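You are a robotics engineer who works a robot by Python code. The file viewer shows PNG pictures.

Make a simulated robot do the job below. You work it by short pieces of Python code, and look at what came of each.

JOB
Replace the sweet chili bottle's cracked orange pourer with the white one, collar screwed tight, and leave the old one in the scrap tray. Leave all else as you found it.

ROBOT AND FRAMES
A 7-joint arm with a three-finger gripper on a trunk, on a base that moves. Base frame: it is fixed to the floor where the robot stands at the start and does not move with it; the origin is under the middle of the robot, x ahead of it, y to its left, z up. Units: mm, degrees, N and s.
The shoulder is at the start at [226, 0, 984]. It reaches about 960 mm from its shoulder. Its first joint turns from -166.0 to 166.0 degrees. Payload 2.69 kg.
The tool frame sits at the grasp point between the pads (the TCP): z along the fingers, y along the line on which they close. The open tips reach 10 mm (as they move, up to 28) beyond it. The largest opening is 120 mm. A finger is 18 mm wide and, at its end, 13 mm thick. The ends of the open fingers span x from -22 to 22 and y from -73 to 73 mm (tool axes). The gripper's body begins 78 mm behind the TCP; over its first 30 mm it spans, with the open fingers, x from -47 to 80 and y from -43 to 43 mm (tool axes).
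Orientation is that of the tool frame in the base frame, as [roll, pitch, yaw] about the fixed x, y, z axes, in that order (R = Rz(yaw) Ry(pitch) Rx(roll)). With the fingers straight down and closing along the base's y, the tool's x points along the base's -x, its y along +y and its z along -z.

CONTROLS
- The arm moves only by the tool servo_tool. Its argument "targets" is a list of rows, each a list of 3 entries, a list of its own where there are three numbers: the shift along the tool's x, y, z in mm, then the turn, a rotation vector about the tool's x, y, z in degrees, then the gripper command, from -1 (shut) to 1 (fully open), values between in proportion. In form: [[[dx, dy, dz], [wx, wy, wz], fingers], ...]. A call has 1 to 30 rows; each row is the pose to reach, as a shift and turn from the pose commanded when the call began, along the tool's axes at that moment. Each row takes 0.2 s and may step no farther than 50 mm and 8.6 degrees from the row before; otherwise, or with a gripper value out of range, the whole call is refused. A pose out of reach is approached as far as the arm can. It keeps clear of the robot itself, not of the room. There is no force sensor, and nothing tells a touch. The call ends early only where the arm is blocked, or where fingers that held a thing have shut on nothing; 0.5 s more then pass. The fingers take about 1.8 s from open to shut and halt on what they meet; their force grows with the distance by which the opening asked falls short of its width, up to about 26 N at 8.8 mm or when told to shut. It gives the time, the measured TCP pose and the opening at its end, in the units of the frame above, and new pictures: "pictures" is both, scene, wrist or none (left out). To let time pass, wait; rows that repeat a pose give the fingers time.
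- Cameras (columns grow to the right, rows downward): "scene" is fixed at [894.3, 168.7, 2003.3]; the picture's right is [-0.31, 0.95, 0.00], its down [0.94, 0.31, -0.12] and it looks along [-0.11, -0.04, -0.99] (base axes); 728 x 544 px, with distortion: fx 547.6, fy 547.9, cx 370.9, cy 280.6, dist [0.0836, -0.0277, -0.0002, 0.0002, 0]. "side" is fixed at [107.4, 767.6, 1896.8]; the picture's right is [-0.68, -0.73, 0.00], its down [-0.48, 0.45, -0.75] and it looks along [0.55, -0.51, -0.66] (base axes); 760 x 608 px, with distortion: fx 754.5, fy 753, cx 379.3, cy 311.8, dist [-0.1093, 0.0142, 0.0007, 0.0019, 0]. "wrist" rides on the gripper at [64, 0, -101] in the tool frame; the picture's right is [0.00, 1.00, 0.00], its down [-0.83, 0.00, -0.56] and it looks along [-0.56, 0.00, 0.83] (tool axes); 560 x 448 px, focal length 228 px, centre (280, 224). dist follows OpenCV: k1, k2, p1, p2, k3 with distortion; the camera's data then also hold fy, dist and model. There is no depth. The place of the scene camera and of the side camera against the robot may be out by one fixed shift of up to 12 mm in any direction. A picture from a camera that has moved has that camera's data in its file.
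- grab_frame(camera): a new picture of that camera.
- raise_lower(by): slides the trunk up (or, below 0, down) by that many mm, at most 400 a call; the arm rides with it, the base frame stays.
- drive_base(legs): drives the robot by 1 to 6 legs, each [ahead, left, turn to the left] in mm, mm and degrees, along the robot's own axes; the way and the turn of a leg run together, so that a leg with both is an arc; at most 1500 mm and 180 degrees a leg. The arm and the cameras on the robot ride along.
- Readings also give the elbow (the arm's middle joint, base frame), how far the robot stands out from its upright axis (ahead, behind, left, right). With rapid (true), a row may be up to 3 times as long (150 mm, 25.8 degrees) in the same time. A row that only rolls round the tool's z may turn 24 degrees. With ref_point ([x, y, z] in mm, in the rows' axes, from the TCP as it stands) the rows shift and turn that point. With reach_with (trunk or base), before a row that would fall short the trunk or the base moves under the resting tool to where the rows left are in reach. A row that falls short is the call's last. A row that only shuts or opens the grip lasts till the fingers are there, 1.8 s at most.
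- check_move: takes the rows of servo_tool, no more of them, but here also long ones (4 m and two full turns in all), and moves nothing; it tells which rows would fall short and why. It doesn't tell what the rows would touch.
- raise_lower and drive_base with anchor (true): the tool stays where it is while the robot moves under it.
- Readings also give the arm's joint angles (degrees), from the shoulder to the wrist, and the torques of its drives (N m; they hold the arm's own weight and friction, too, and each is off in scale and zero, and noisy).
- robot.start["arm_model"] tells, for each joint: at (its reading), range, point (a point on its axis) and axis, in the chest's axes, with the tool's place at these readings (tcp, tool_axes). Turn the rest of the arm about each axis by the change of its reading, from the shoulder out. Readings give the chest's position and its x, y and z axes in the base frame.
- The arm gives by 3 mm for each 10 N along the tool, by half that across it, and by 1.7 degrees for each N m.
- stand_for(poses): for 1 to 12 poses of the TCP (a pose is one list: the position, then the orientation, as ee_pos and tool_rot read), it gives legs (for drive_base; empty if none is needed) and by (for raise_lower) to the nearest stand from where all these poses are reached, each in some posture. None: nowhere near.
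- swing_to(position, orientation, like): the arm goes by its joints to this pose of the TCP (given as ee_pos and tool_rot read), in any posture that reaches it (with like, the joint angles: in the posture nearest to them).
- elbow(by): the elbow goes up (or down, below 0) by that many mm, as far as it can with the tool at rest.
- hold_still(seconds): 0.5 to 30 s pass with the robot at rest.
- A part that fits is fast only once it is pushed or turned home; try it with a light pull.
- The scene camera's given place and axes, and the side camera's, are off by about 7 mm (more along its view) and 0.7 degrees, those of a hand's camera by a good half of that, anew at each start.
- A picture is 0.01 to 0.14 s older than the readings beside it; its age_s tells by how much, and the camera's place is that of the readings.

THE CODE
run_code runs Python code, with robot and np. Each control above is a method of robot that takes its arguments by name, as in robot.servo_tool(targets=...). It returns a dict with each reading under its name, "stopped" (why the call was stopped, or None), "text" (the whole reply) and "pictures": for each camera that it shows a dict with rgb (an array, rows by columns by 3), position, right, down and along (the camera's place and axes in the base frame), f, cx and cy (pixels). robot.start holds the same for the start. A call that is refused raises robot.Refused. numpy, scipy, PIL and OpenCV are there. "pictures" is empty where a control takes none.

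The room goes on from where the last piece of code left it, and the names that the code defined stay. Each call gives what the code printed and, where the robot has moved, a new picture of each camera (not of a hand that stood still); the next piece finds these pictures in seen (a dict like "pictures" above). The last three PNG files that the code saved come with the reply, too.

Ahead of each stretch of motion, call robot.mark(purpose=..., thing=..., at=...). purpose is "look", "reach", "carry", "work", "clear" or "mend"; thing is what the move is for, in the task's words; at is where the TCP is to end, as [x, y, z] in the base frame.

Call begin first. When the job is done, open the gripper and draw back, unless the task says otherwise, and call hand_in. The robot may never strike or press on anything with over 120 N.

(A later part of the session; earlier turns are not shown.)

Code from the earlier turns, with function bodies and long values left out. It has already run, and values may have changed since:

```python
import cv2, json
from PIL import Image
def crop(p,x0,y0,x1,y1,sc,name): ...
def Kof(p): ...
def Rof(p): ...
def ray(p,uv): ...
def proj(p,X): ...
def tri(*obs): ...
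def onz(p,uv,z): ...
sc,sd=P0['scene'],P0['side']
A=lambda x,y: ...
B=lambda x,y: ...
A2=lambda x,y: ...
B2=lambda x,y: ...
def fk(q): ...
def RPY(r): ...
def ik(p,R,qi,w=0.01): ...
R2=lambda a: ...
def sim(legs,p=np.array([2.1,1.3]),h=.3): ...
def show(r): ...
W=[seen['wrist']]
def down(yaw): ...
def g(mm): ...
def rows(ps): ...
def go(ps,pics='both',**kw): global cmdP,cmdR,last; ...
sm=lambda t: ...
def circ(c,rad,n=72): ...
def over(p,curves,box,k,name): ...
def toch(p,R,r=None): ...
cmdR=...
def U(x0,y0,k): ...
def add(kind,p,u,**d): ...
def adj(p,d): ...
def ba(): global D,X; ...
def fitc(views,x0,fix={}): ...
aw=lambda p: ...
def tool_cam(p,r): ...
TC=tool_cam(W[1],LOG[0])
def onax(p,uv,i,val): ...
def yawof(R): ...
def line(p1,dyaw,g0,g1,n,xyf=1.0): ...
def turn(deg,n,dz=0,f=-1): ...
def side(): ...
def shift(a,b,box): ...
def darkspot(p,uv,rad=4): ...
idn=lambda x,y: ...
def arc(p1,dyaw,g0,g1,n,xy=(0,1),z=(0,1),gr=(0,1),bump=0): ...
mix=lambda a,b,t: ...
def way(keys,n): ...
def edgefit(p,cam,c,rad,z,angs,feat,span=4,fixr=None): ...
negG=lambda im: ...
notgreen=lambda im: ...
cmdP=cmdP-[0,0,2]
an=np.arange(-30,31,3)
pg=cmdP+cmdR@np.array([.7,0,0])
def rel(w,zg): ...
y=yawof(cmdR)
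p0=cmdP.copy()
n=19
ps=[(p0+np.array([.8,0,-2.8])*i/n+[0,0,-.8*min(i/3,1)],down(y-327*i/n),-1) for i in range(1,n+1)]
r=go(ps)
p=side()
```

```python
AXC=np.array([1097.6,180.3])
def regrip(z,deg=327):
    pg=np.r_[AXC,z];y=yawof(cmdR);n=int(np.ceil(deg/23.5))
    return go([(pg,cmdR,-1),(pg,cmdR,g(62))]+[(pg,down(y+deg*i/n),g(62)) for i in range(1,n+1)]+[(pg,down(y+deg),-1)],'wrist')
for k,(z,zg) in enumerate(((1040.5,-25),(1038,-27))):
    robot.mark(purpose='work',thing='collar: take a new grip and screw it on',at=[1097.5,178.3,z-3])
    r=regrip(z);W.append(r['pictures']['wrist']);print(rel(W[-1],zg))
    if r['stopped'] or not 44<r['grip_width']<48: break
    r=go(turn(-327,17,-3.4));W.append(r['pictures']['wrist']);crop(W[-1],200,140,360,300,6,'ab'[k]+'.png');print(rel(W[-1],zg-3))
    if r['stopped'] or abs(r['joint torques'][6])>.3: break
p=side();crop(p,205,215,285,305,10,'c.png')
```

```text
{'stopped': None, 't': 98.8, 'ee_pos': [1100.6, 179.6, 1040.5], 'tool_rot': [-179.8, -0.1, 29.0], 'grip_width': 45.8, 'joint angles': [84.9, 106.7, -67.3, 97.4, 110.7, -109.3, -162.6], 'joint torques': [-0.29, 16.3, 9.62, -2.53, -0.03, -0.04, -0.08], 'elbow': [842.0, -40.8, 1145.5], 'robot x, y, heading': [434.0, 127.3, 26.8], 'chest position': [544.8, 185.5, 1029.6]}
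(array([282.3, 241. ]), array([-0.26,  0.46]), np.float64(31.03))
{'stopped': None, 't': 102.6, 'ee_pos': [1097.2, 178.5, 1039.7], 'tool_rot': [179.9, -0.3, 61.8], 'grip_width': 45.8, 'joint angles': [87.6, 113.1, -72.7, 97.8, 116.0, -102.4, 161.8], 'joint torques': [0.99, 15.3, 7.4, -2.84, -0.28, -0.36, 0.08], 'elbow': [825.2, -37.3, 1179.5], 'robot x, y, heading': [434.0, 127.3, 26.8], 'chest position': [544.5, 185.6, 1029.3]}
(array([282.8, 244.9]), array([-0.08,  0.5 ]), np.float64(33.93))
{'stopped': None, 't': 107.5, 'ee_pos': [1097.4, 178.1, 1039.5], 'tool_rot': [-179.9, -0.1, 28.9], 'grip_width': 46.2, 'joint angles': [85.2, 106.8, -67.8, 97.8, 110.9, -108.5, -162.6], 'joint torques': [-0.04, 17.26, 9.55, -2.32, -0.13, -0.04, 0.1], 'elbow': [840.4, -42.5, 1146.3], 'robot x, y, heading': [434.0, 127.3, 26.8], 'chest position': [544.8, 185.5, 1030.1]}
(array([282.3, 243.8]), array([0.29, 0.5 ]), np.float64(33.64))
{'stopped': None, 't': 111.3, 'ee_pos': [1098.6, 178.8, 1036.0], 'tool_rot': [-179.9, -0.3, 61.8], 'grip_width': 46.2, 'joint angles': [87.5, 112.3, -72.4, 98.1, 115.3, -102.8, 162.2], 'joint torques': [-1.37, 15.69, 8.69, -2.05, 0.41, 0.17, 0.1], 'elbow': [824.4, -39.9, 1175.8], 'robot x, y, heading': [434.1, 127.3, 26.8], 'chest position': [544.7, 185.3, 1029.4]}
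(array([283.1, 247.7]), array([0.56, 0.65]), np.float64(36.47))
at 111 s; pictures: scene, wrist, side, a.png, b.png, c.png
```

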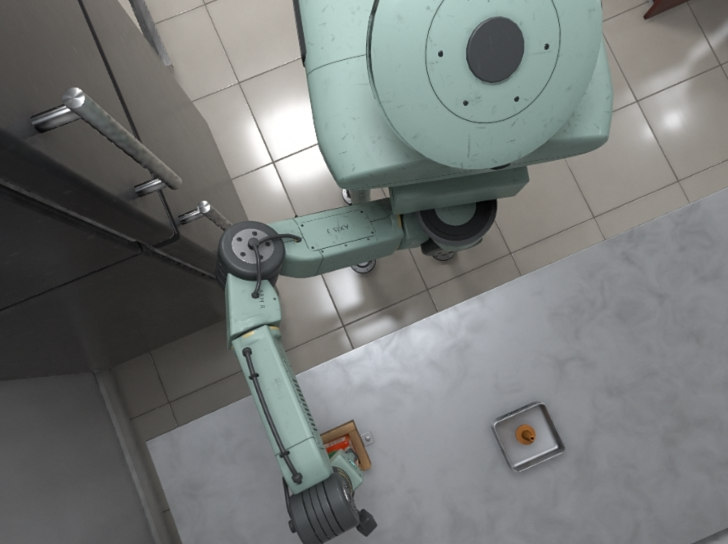

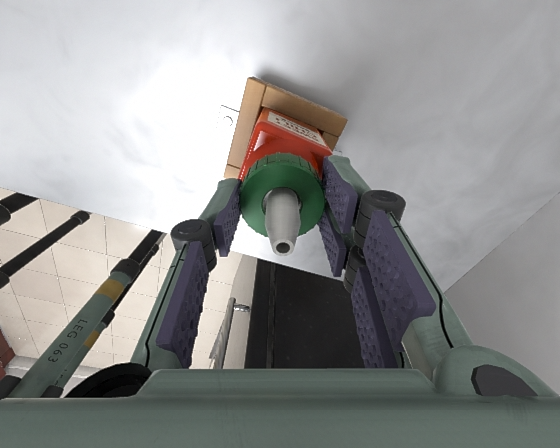

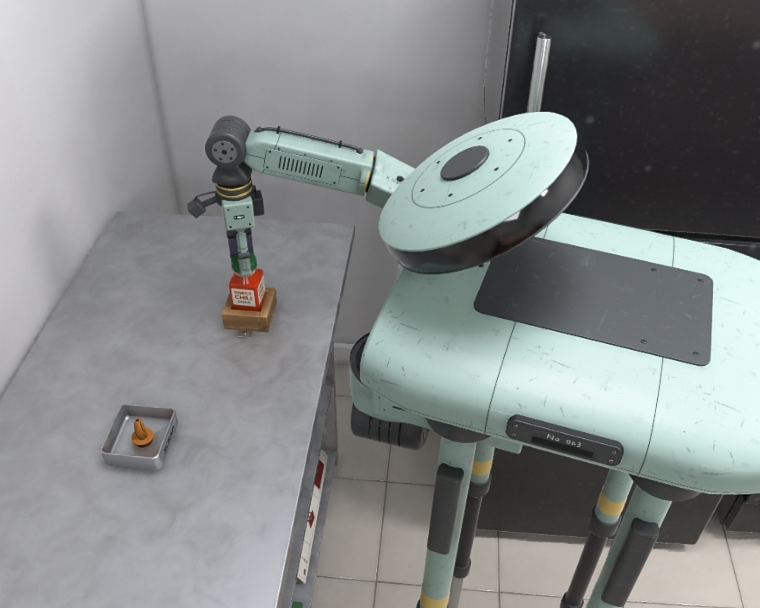

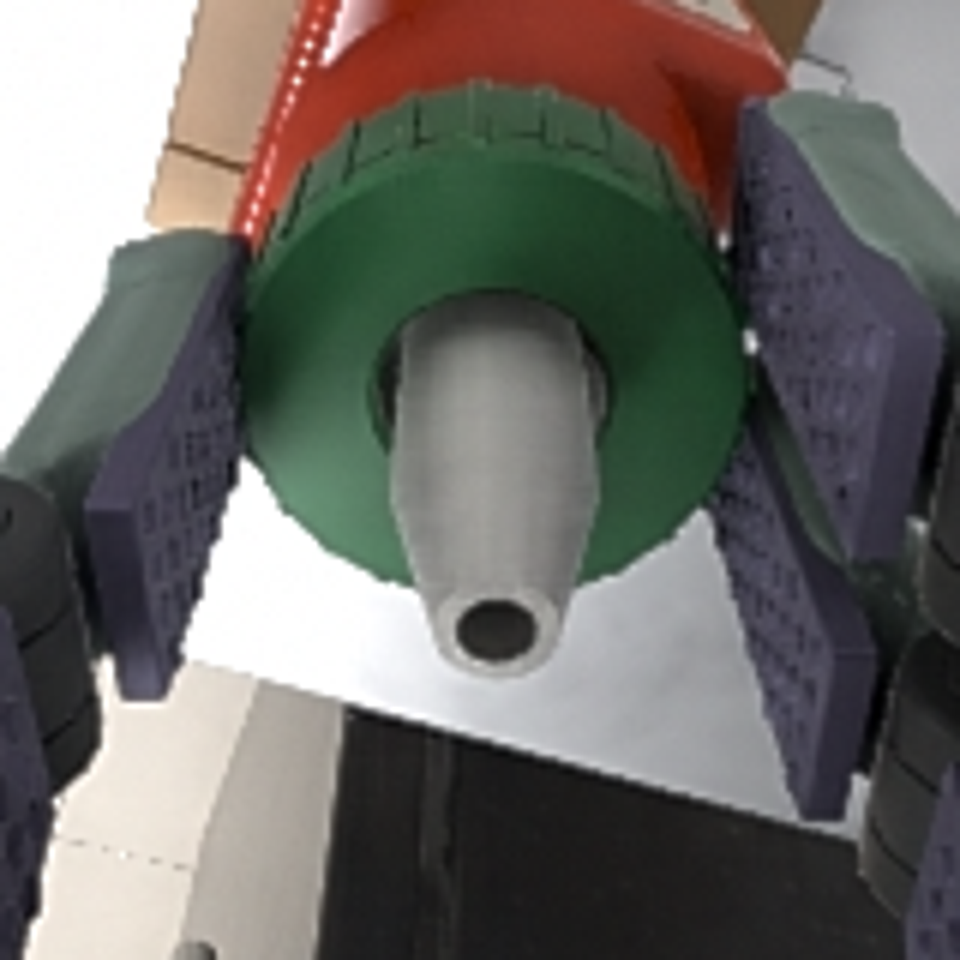

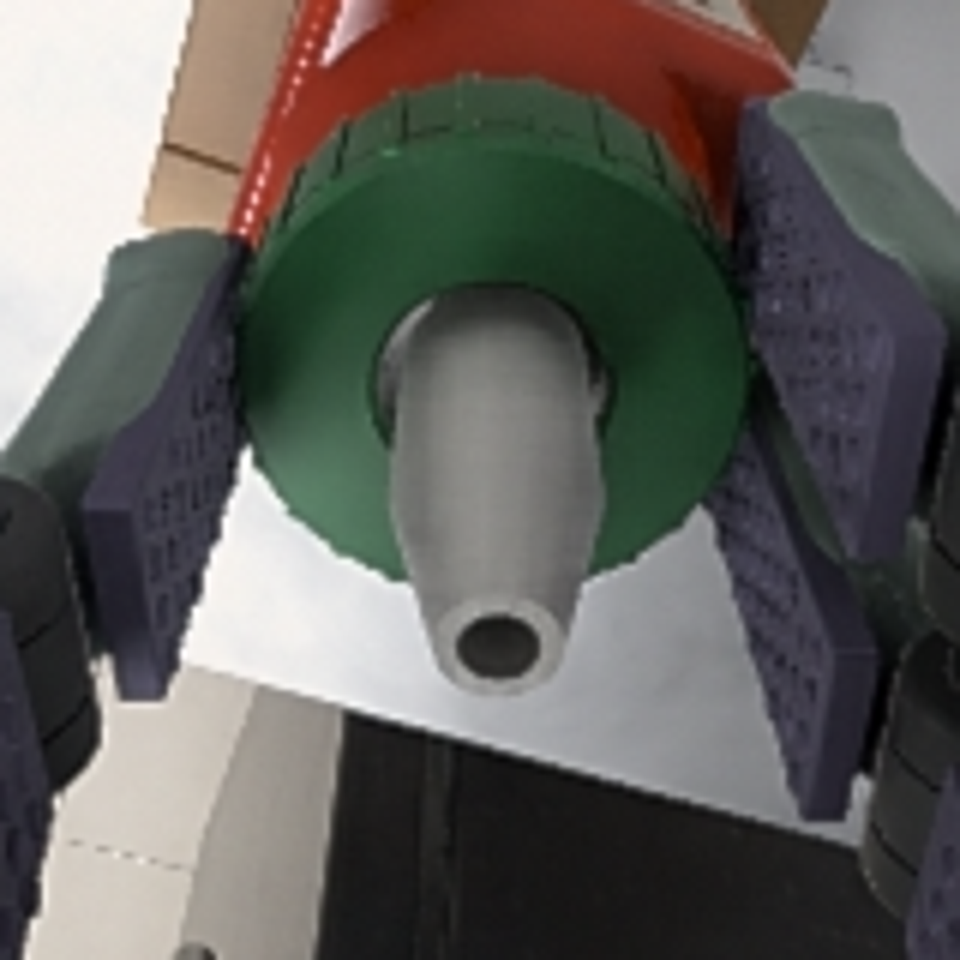

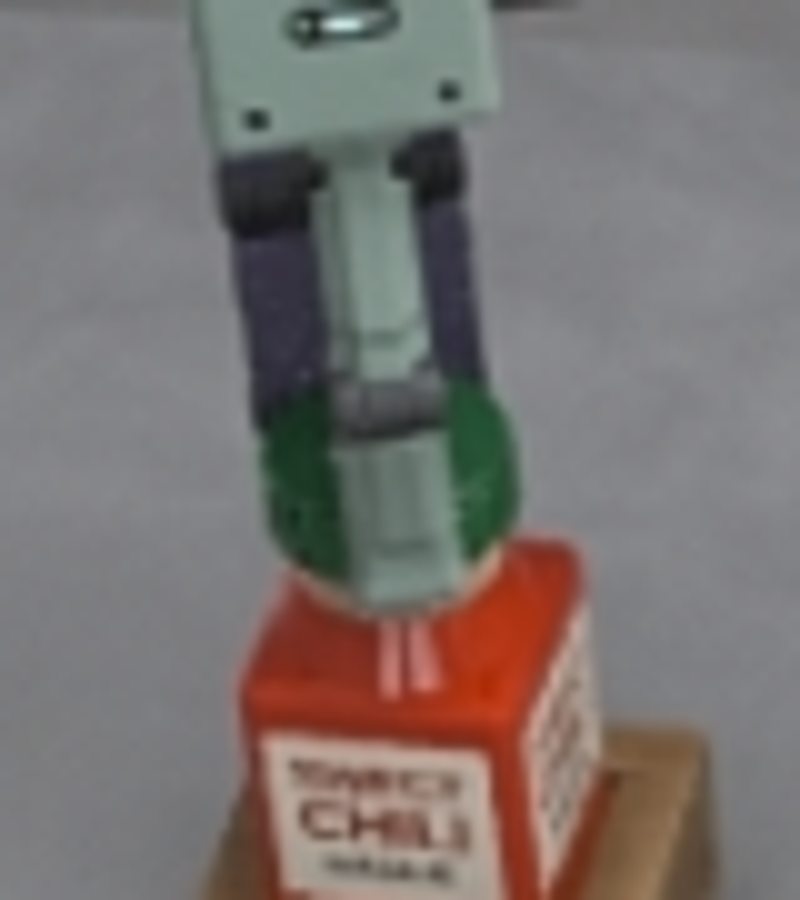

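```python
robot.mark(purpose='work',thing='collar: screw it tight',at=[1097.5,178.3,1033])
r=regrip(1034.8);W.append(r['pictures']['wrist']);print(rel(W[-1],-30));crop(W[-1],200,140,360,300,6,'a.png')
done=0
for d,n in [(110,6)]+[(24,2)]*9:
    r=go(turn(-d,n,-d/360*3.2),None);done+=d
    print('turned',done,'torque',r['joint torques'][6],'lag',round((r['tool_rot'][2]-yawof(cmdR)+180)%360-180,1))
    if r['stopped'] or abs(r['joint torques'][6])>.28: break
W.append(robot.grab_frame(camera='wrist')['pictures']['wrist']);crop(W[-1],200,140,360,300,6,'b.png');print(rel(W[-1],-32))
p=side();crop(p,205,215,285,305,10,'c.png')
```

```text
{'stopped': None, 't': 116.4, 'ee_pos': [1097.8, 179.0, 1034.4], 'tool_rot': [179.9, 0.2, 29.0], 'grip_width': 46.1, 'joint angles': [85.1, 106.2, -67.8, 98.3, 110.2, -108.6, -162.4], 'joint torques': [-0.16, 16.61, 9.76, -2.08, -0.06, -0.03, 0.01], 'elbow': [840.0, -43.3, 1143.2], 'robot x, y, heading': [434.0, 127.3, 26.8], 'chest position': [544.8, 185.5, 1030.1]}
(array([283.3, 250.8]), array([-1.07,  0.66]), np.float64(36.51))
{'stopped': None, 't': 118.0, 'ee_pos': [1097.3, 179.3, 1034.1], 'tool_rot': [179.9, -0.1, -81.0], 'grip_width': 46.1, 'joint angles': [87.1, 111.4, -72.1, 98.4, 114.3, -103.4, -54.7], 'joint torques': [-1.62, 16.32, 10.0, -3.7, 0.17, 0.67, 0.28], 'elbow': [829.5, -41.5, 1170.9], 'robot x, y, heading': [434.0, 127.3, 26.8], 'chest position': [544.8, 185.3, 1029.8]}
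turned 110 torque 0.28 lag 0.1
{'stopped': None, 't': 118.9, 'ee_pos': [1097.8, 177.9, 1033.8], 'tool_rot': [179.9, -0.1, -104.8], 'grip_width': 45.5, 'joint angles': [87.1, 111.2, -71.9, 98.2, 114.2, -103.8, -30.9], 'joint torques': [-3.05, 16.48, 10.75, -3.19, 0.68, 1.72, 0.56], 'elbow': [828.5, -41.6, 1170.3], 'robot x, y, heading': [434.0, 127.3, 26.8], 'chest position': [544.6, 185.0, 1029.9]}
turned 134 torque 0.56 lag 0.3
(array([282.7, 256.5]), array([-1.93,  0.83]), np.float64(39.0))
at 119 s; pictures: scene, wrist, side, a.png, b.png, c.png
```

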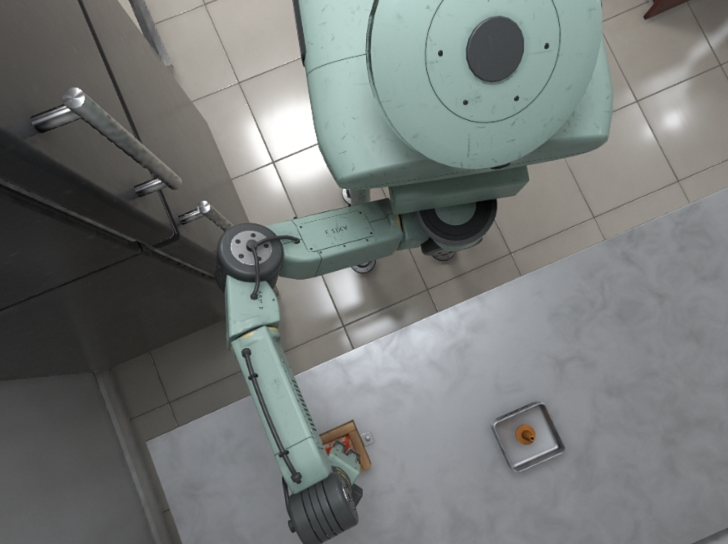

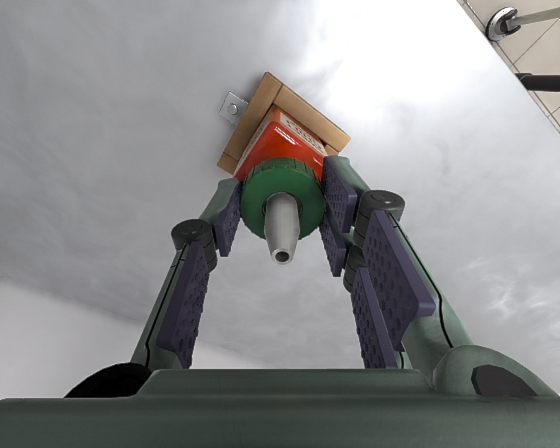

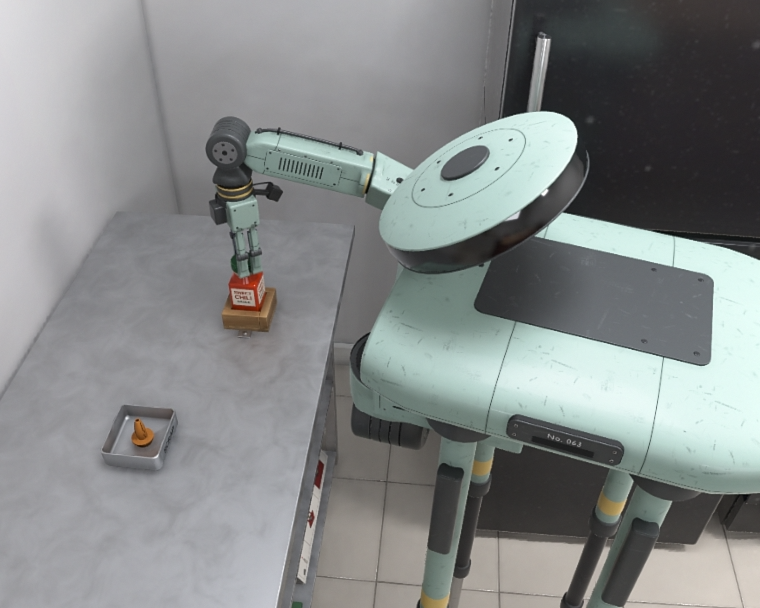

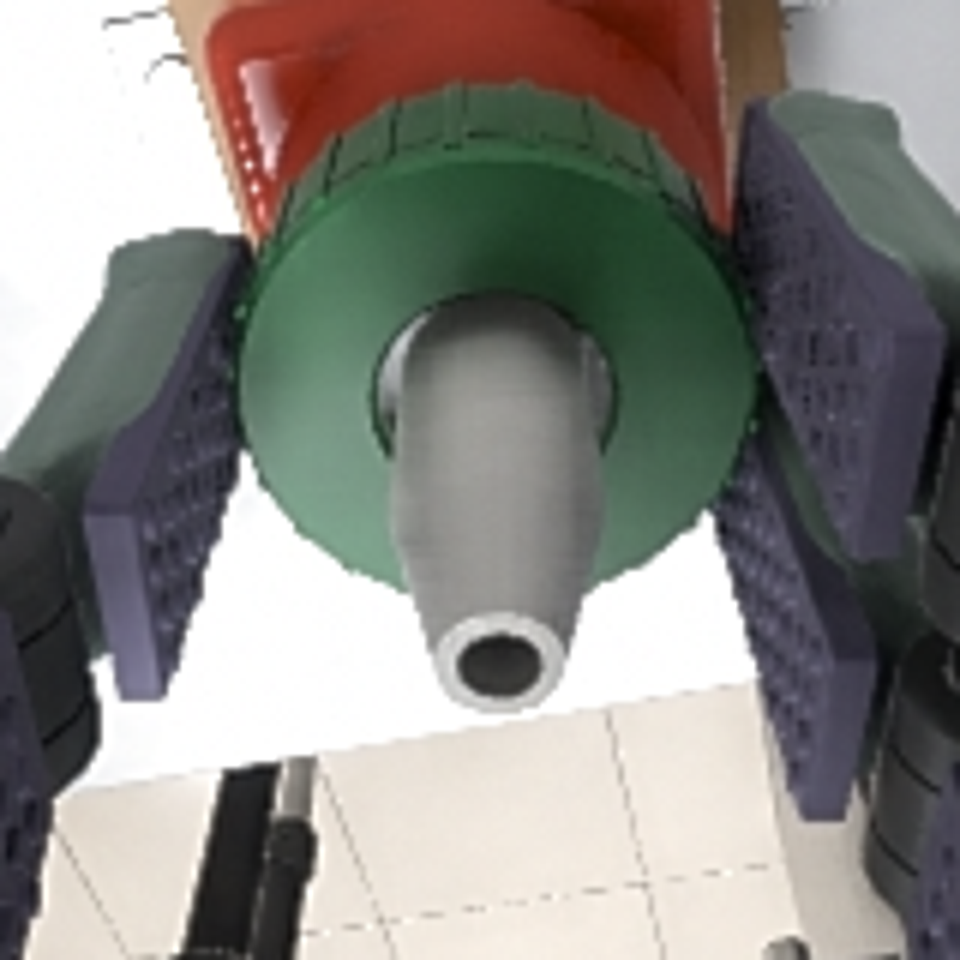

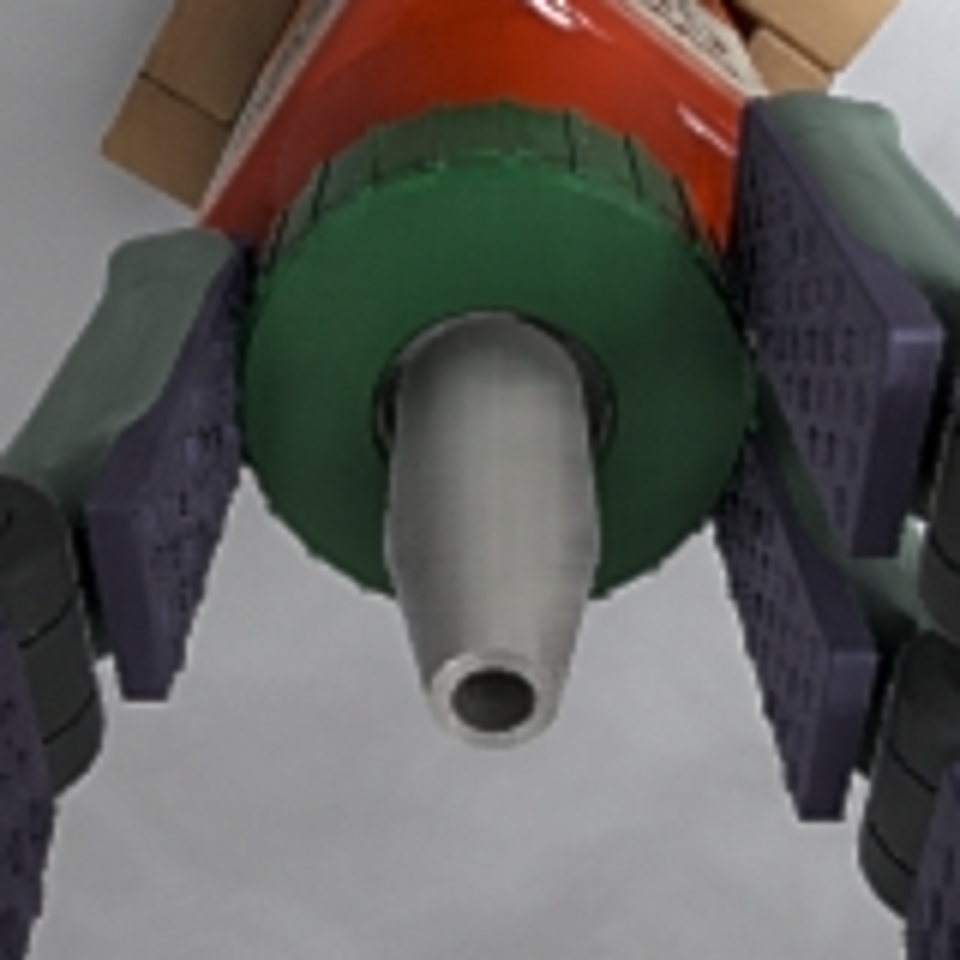

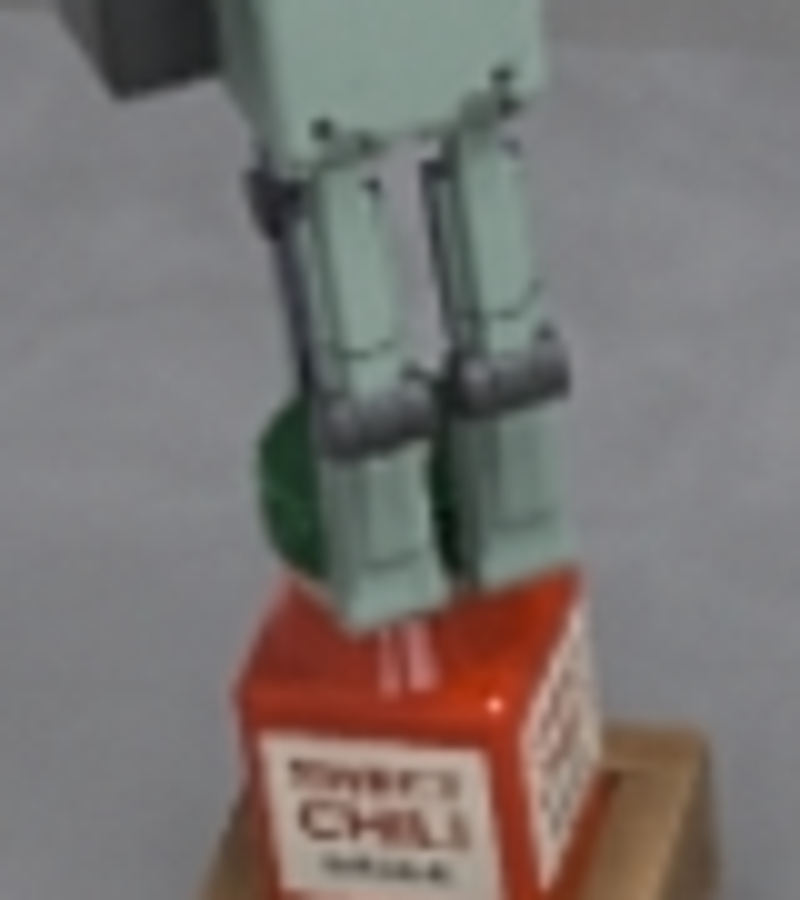

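```python
ims=[W[-1]]
for k in range(2):
    r=go(turn(-6,1,0),'wrist');ims.append(r['pictures']['wrist'])
    if r['stopped'] or abs(r['joint torques'][6])>1.0: break
W+=ims[1:]
Image.fromarray(np.vstack([cv2.resize(np.clip(w['rgb'][148:192,230:335].astype(float)*2,0,255).astype(np.uint8),None,fx=9,fy=9,interpolation=cv2.INTER_CUBIC) for w in ims])).save('b.png')
for w in ims: print(rel(w,-32))
```

```text
{'stopped': None, 't': 119.7, 'ee_pos': [1097.7, 177.2, 1034.4], 'tool_rot': [180.0, -0.1, -110.6], 'grip_width': 45.5, 'joint angles': [87.3, 111.7, -72.2, 98.3, 114.6, -103.4, -25.1], 'joint torques': [-1.5, 16.53, 10.28, -3.44, 0.2, 1.22, 0.55], 'elbow': [826.6, -38.9, 1170.2], 'robot x, y, heading': [434.0, 127.3, 26.8], 'chest position': [544.7, 185.3, 1029.8]}
{'stopped': None, 't': 120.2, 'ee_pos': [1097.8, 179.3, 1032.9], 'tool_rot': [-179.9, -0.1, -116.5], 'grip_width': 45.5, 'joint angles': [87.3, 112.2, -72.6, 98.3, 115.0, -102.7, -19.3], 'joint torques': [-0.34, 16.11, 9.63, -3.14, 0.08, 0.26, 0.41], 'elbow': [830.1, -40.4, 1173.5], 'robot x, y, heading': [434.1, 127.4, 26.8], 'chest position': [544.8, 185.5, 1029.8]}
(array([282.7, 256.5]), array([-1.93,  0.83]), np.float64(39.0))
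(array([282.7, 254.4]), array([-0.99,  0.57]), np.float64(38.79))
(array([283.5, 250.6]), array([1.11, 0.93]), np.float64(38.92))
at 120 s; pictures: scene, wrist, side, b.png
```

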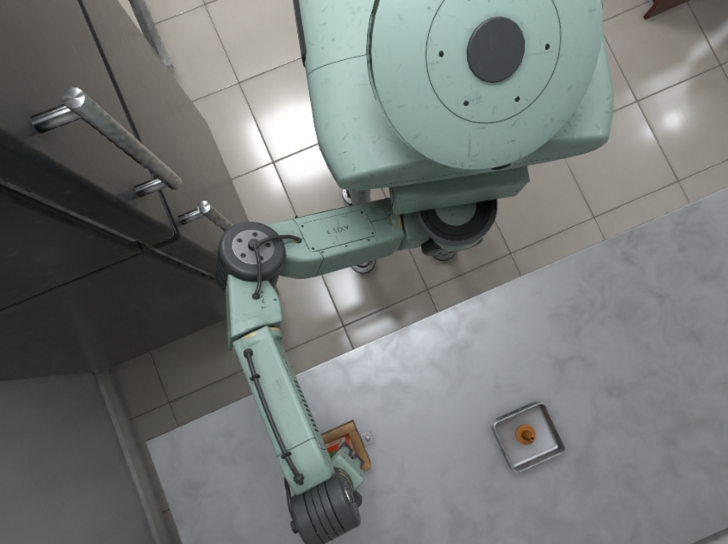

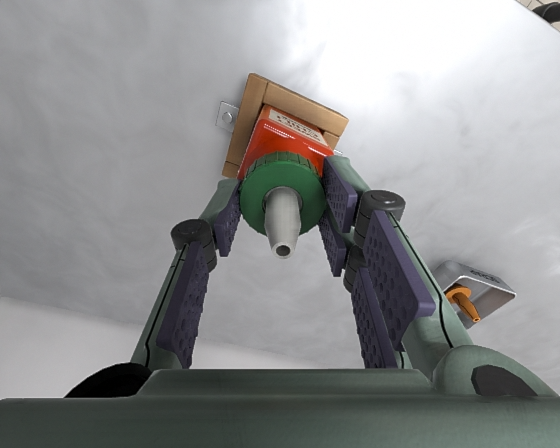

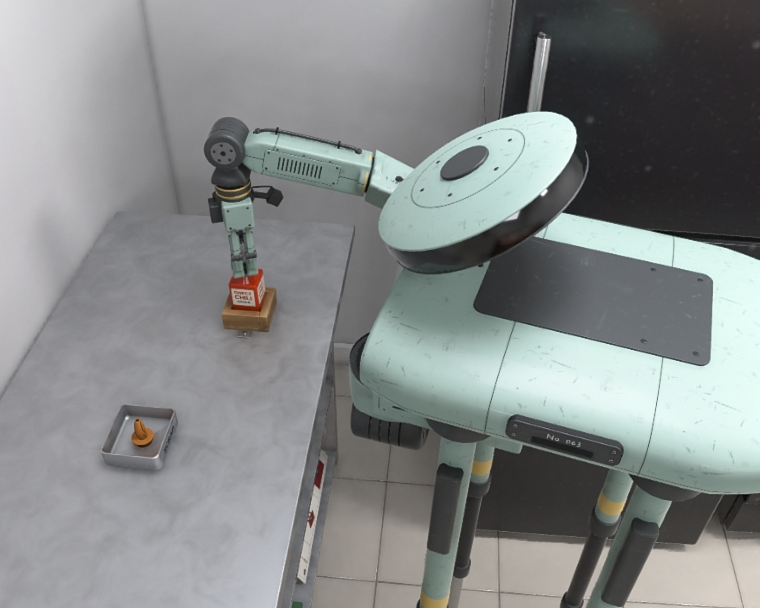

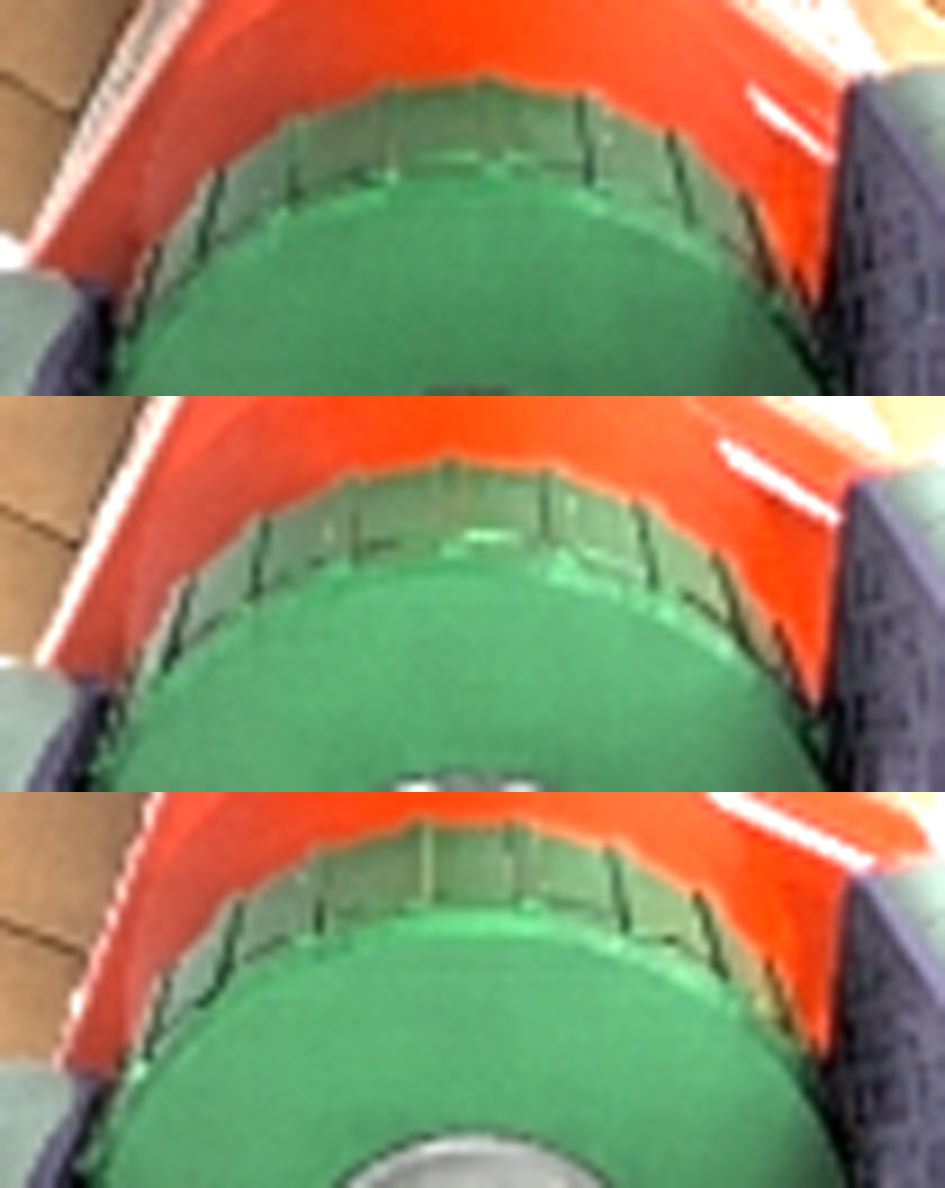

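```python
def br(w,box,k,gn): x0,y0,x1,y1=box;return cv2.resize((255*(w['rgb'][y0:y1,x0:x1]/255.)**gn).astype(np.uint8),None,fx=k,fy=k,interpolation=cv2.INTER_CUBIC)
Image.fromarray(np.hstack([br(w,(230,95,335,265),6,.7) for w in (W[4],W[-1])])).save('b.png')
Image.fromarray(np.hstack([br(w,(255,178,310,225),10,.6) for w in (W[5],W[-1])])).save('a.png')
```

```text
at 120 s; pictures: b.png, a.png
```

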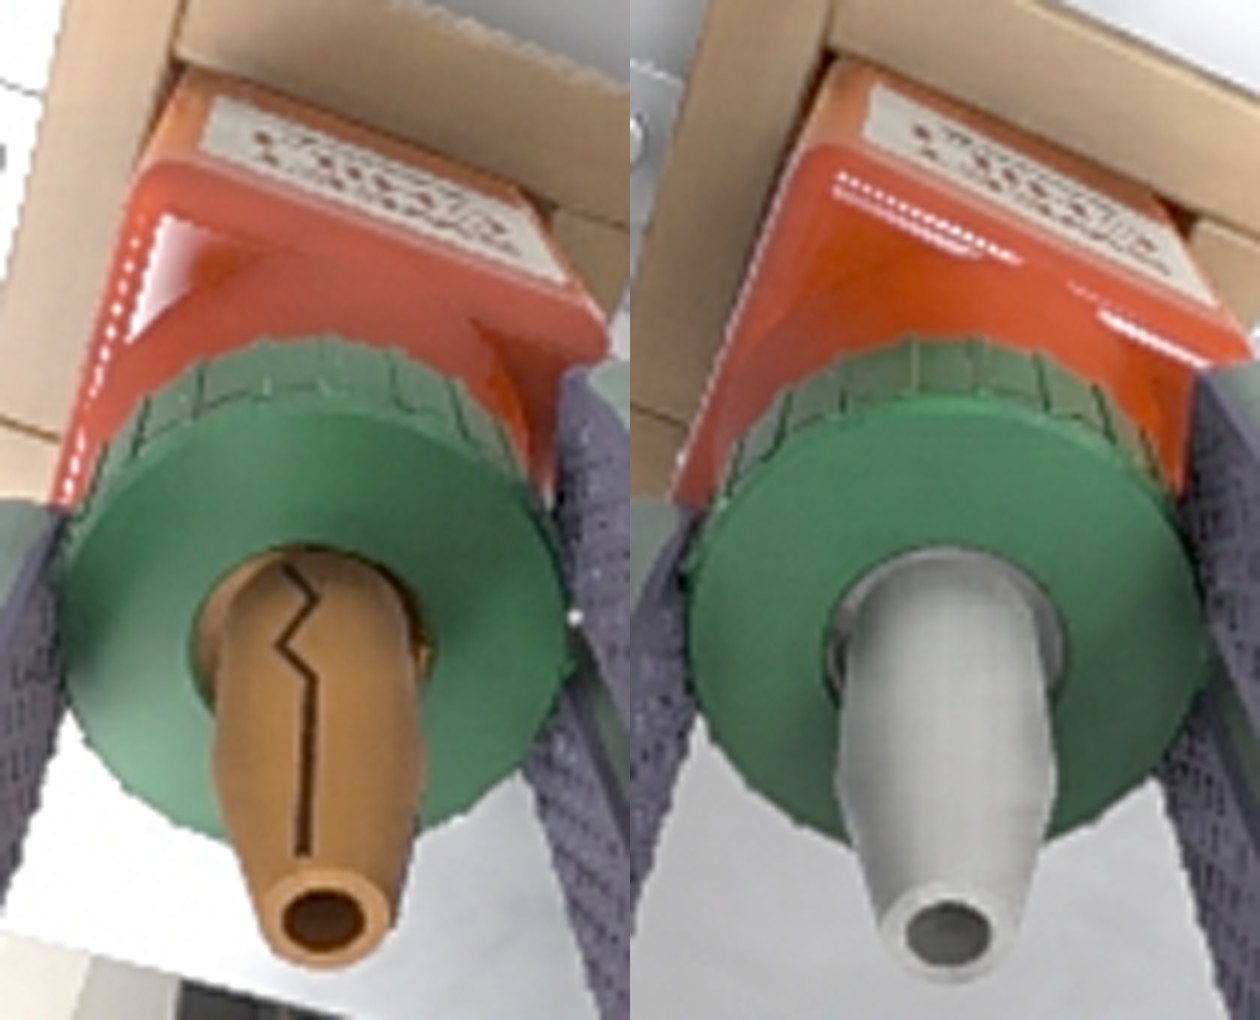

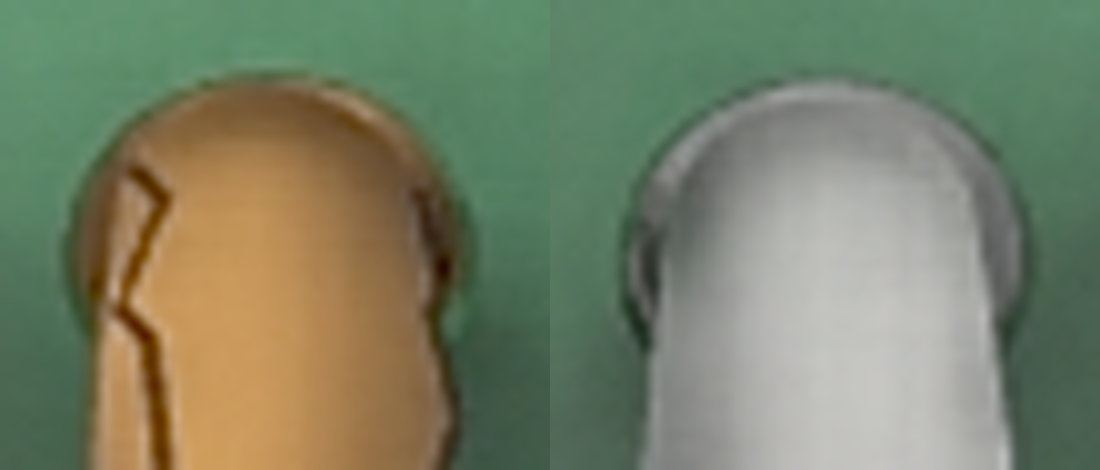

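```python
E=np.array([1005,305.]);a=cmdP[:2].copy()
ps=[(cmdP+[0,0,.5],cmdR,g(64))]+way([(0,*cmdP,0,g(64)),(4,*a,1102,0,g(84)),(6,*mix(a,E,.3),1120,0,g(102)),(10,*E,1125,0,1)],10)
ps[0]=(cmdP.copy(),cmdR,g(64))
t=robot.check_move(targets=rows(ps))['text'];print(t)
if t.startswith('every'):
    robot.mark(purpose='clear',thing='sweet chili bottle',at=[*E,1125])
    r=go(ps);p=side()
    Image.fromarray(np.hstack([br(w,(215,230,290,345),8,1) for w in (sd,p)])).save('a.png')
    Image.fromarray(np.vstack([br(w,(295,395,580,495),4,1) for w in (sc,r['pictures']['scene'])])).save('b.png')
    print(shift(sd,p,(230,286,264,308)),shift(sd,p,(231,265,258,278)),shift(sd,p,(98,448,170,475)))
```

```text
every row is in reach
{'stopped': None, 't': 123.3, 'ee_pos': [1005.8, 303.1, 1126.0], 'tool_rot': [-179.8, 0.1, -117.3], 'grip_width': 119.9, 'joint angles': [75.8, 115.1, -56.1, 103.3, 124.9, -113.0, 6.8], 'joint torques': [0.39, 13.16, 7.97, -4.22, 0.12, -0.06, 0.0], 'elbow': [862.4, 9.2, 1200.9], 'robot x, y, heading': [434.0, 127.3, 26.8], 'chest position': [544.7, 185.4, 1030.0]}
(array([-0.44, -0.1 ]), 0.938) (array([ 0.24, -0.07]), 0.843) (array([-0.22,  0.37]), 0.812)
at 123 s; pictures: scene, wrist, side, a.png, b.png
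```

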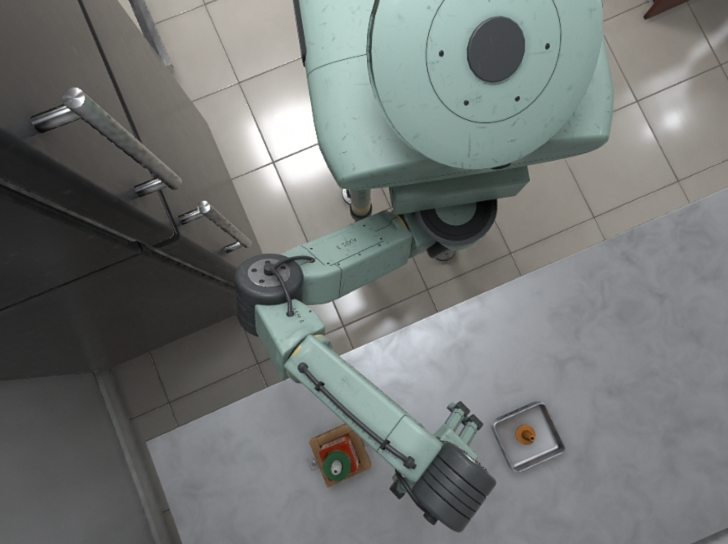

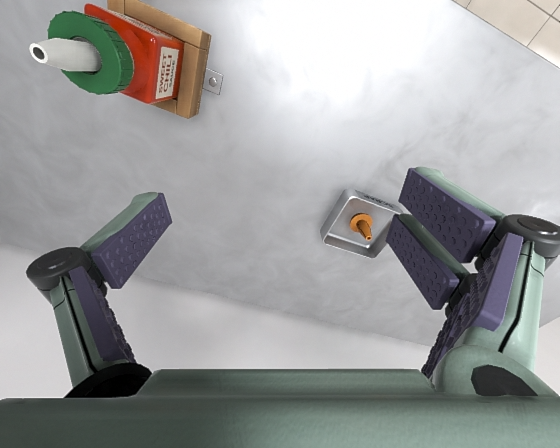

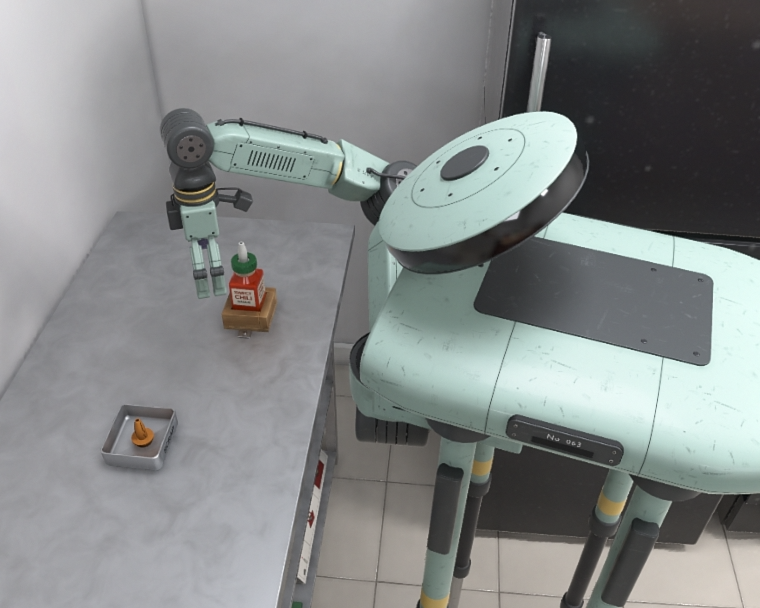

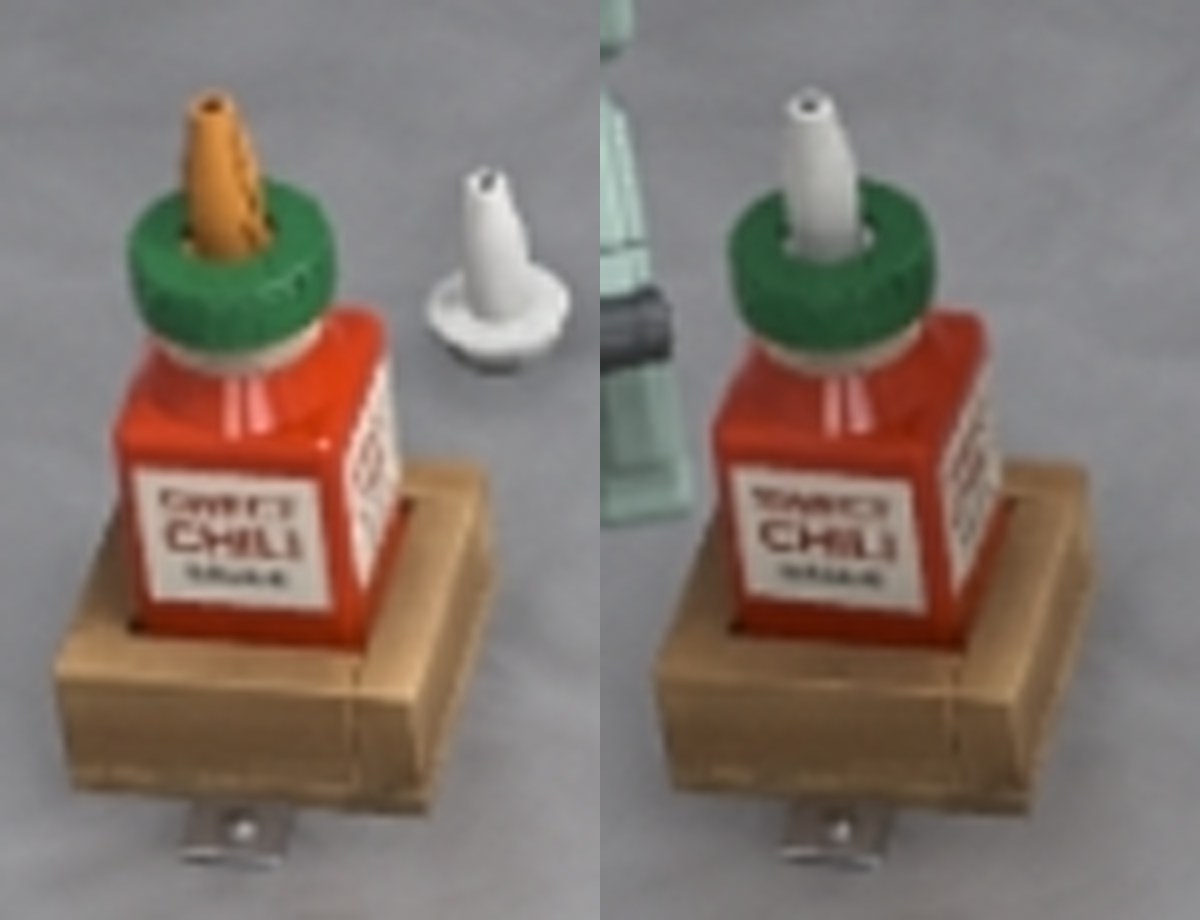

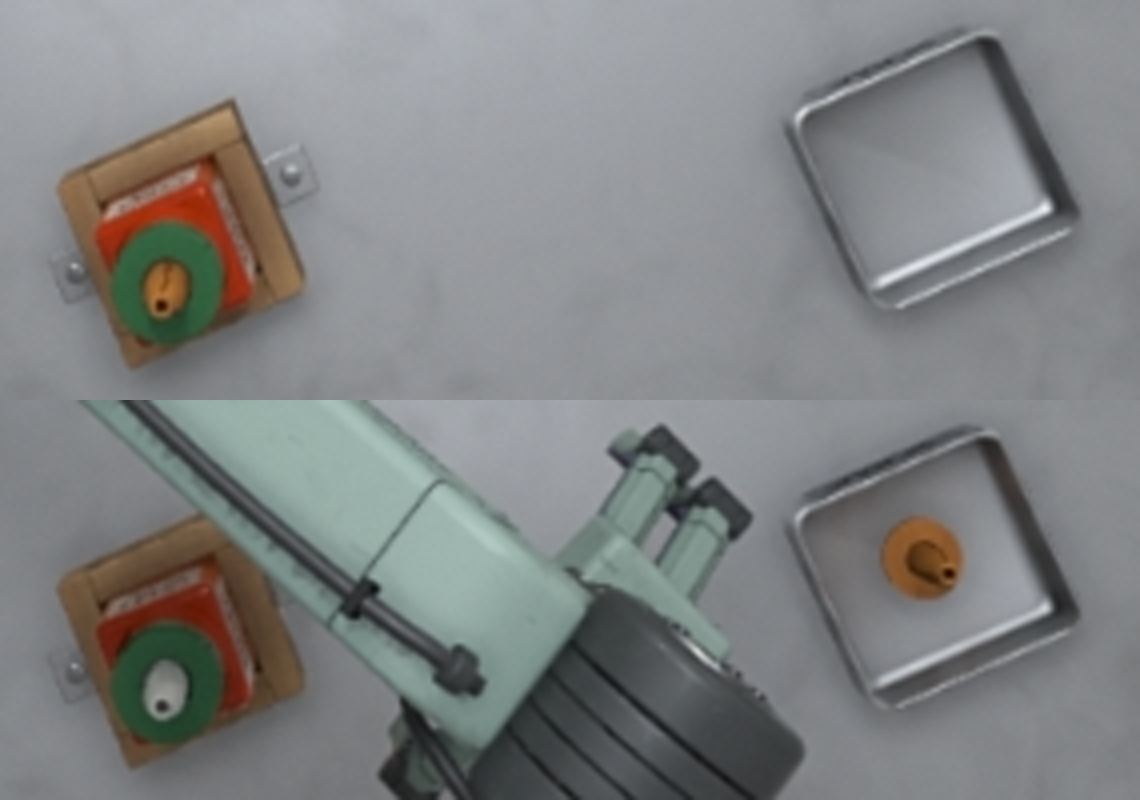

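Request:
hand_in()

```text
Handed in.
```

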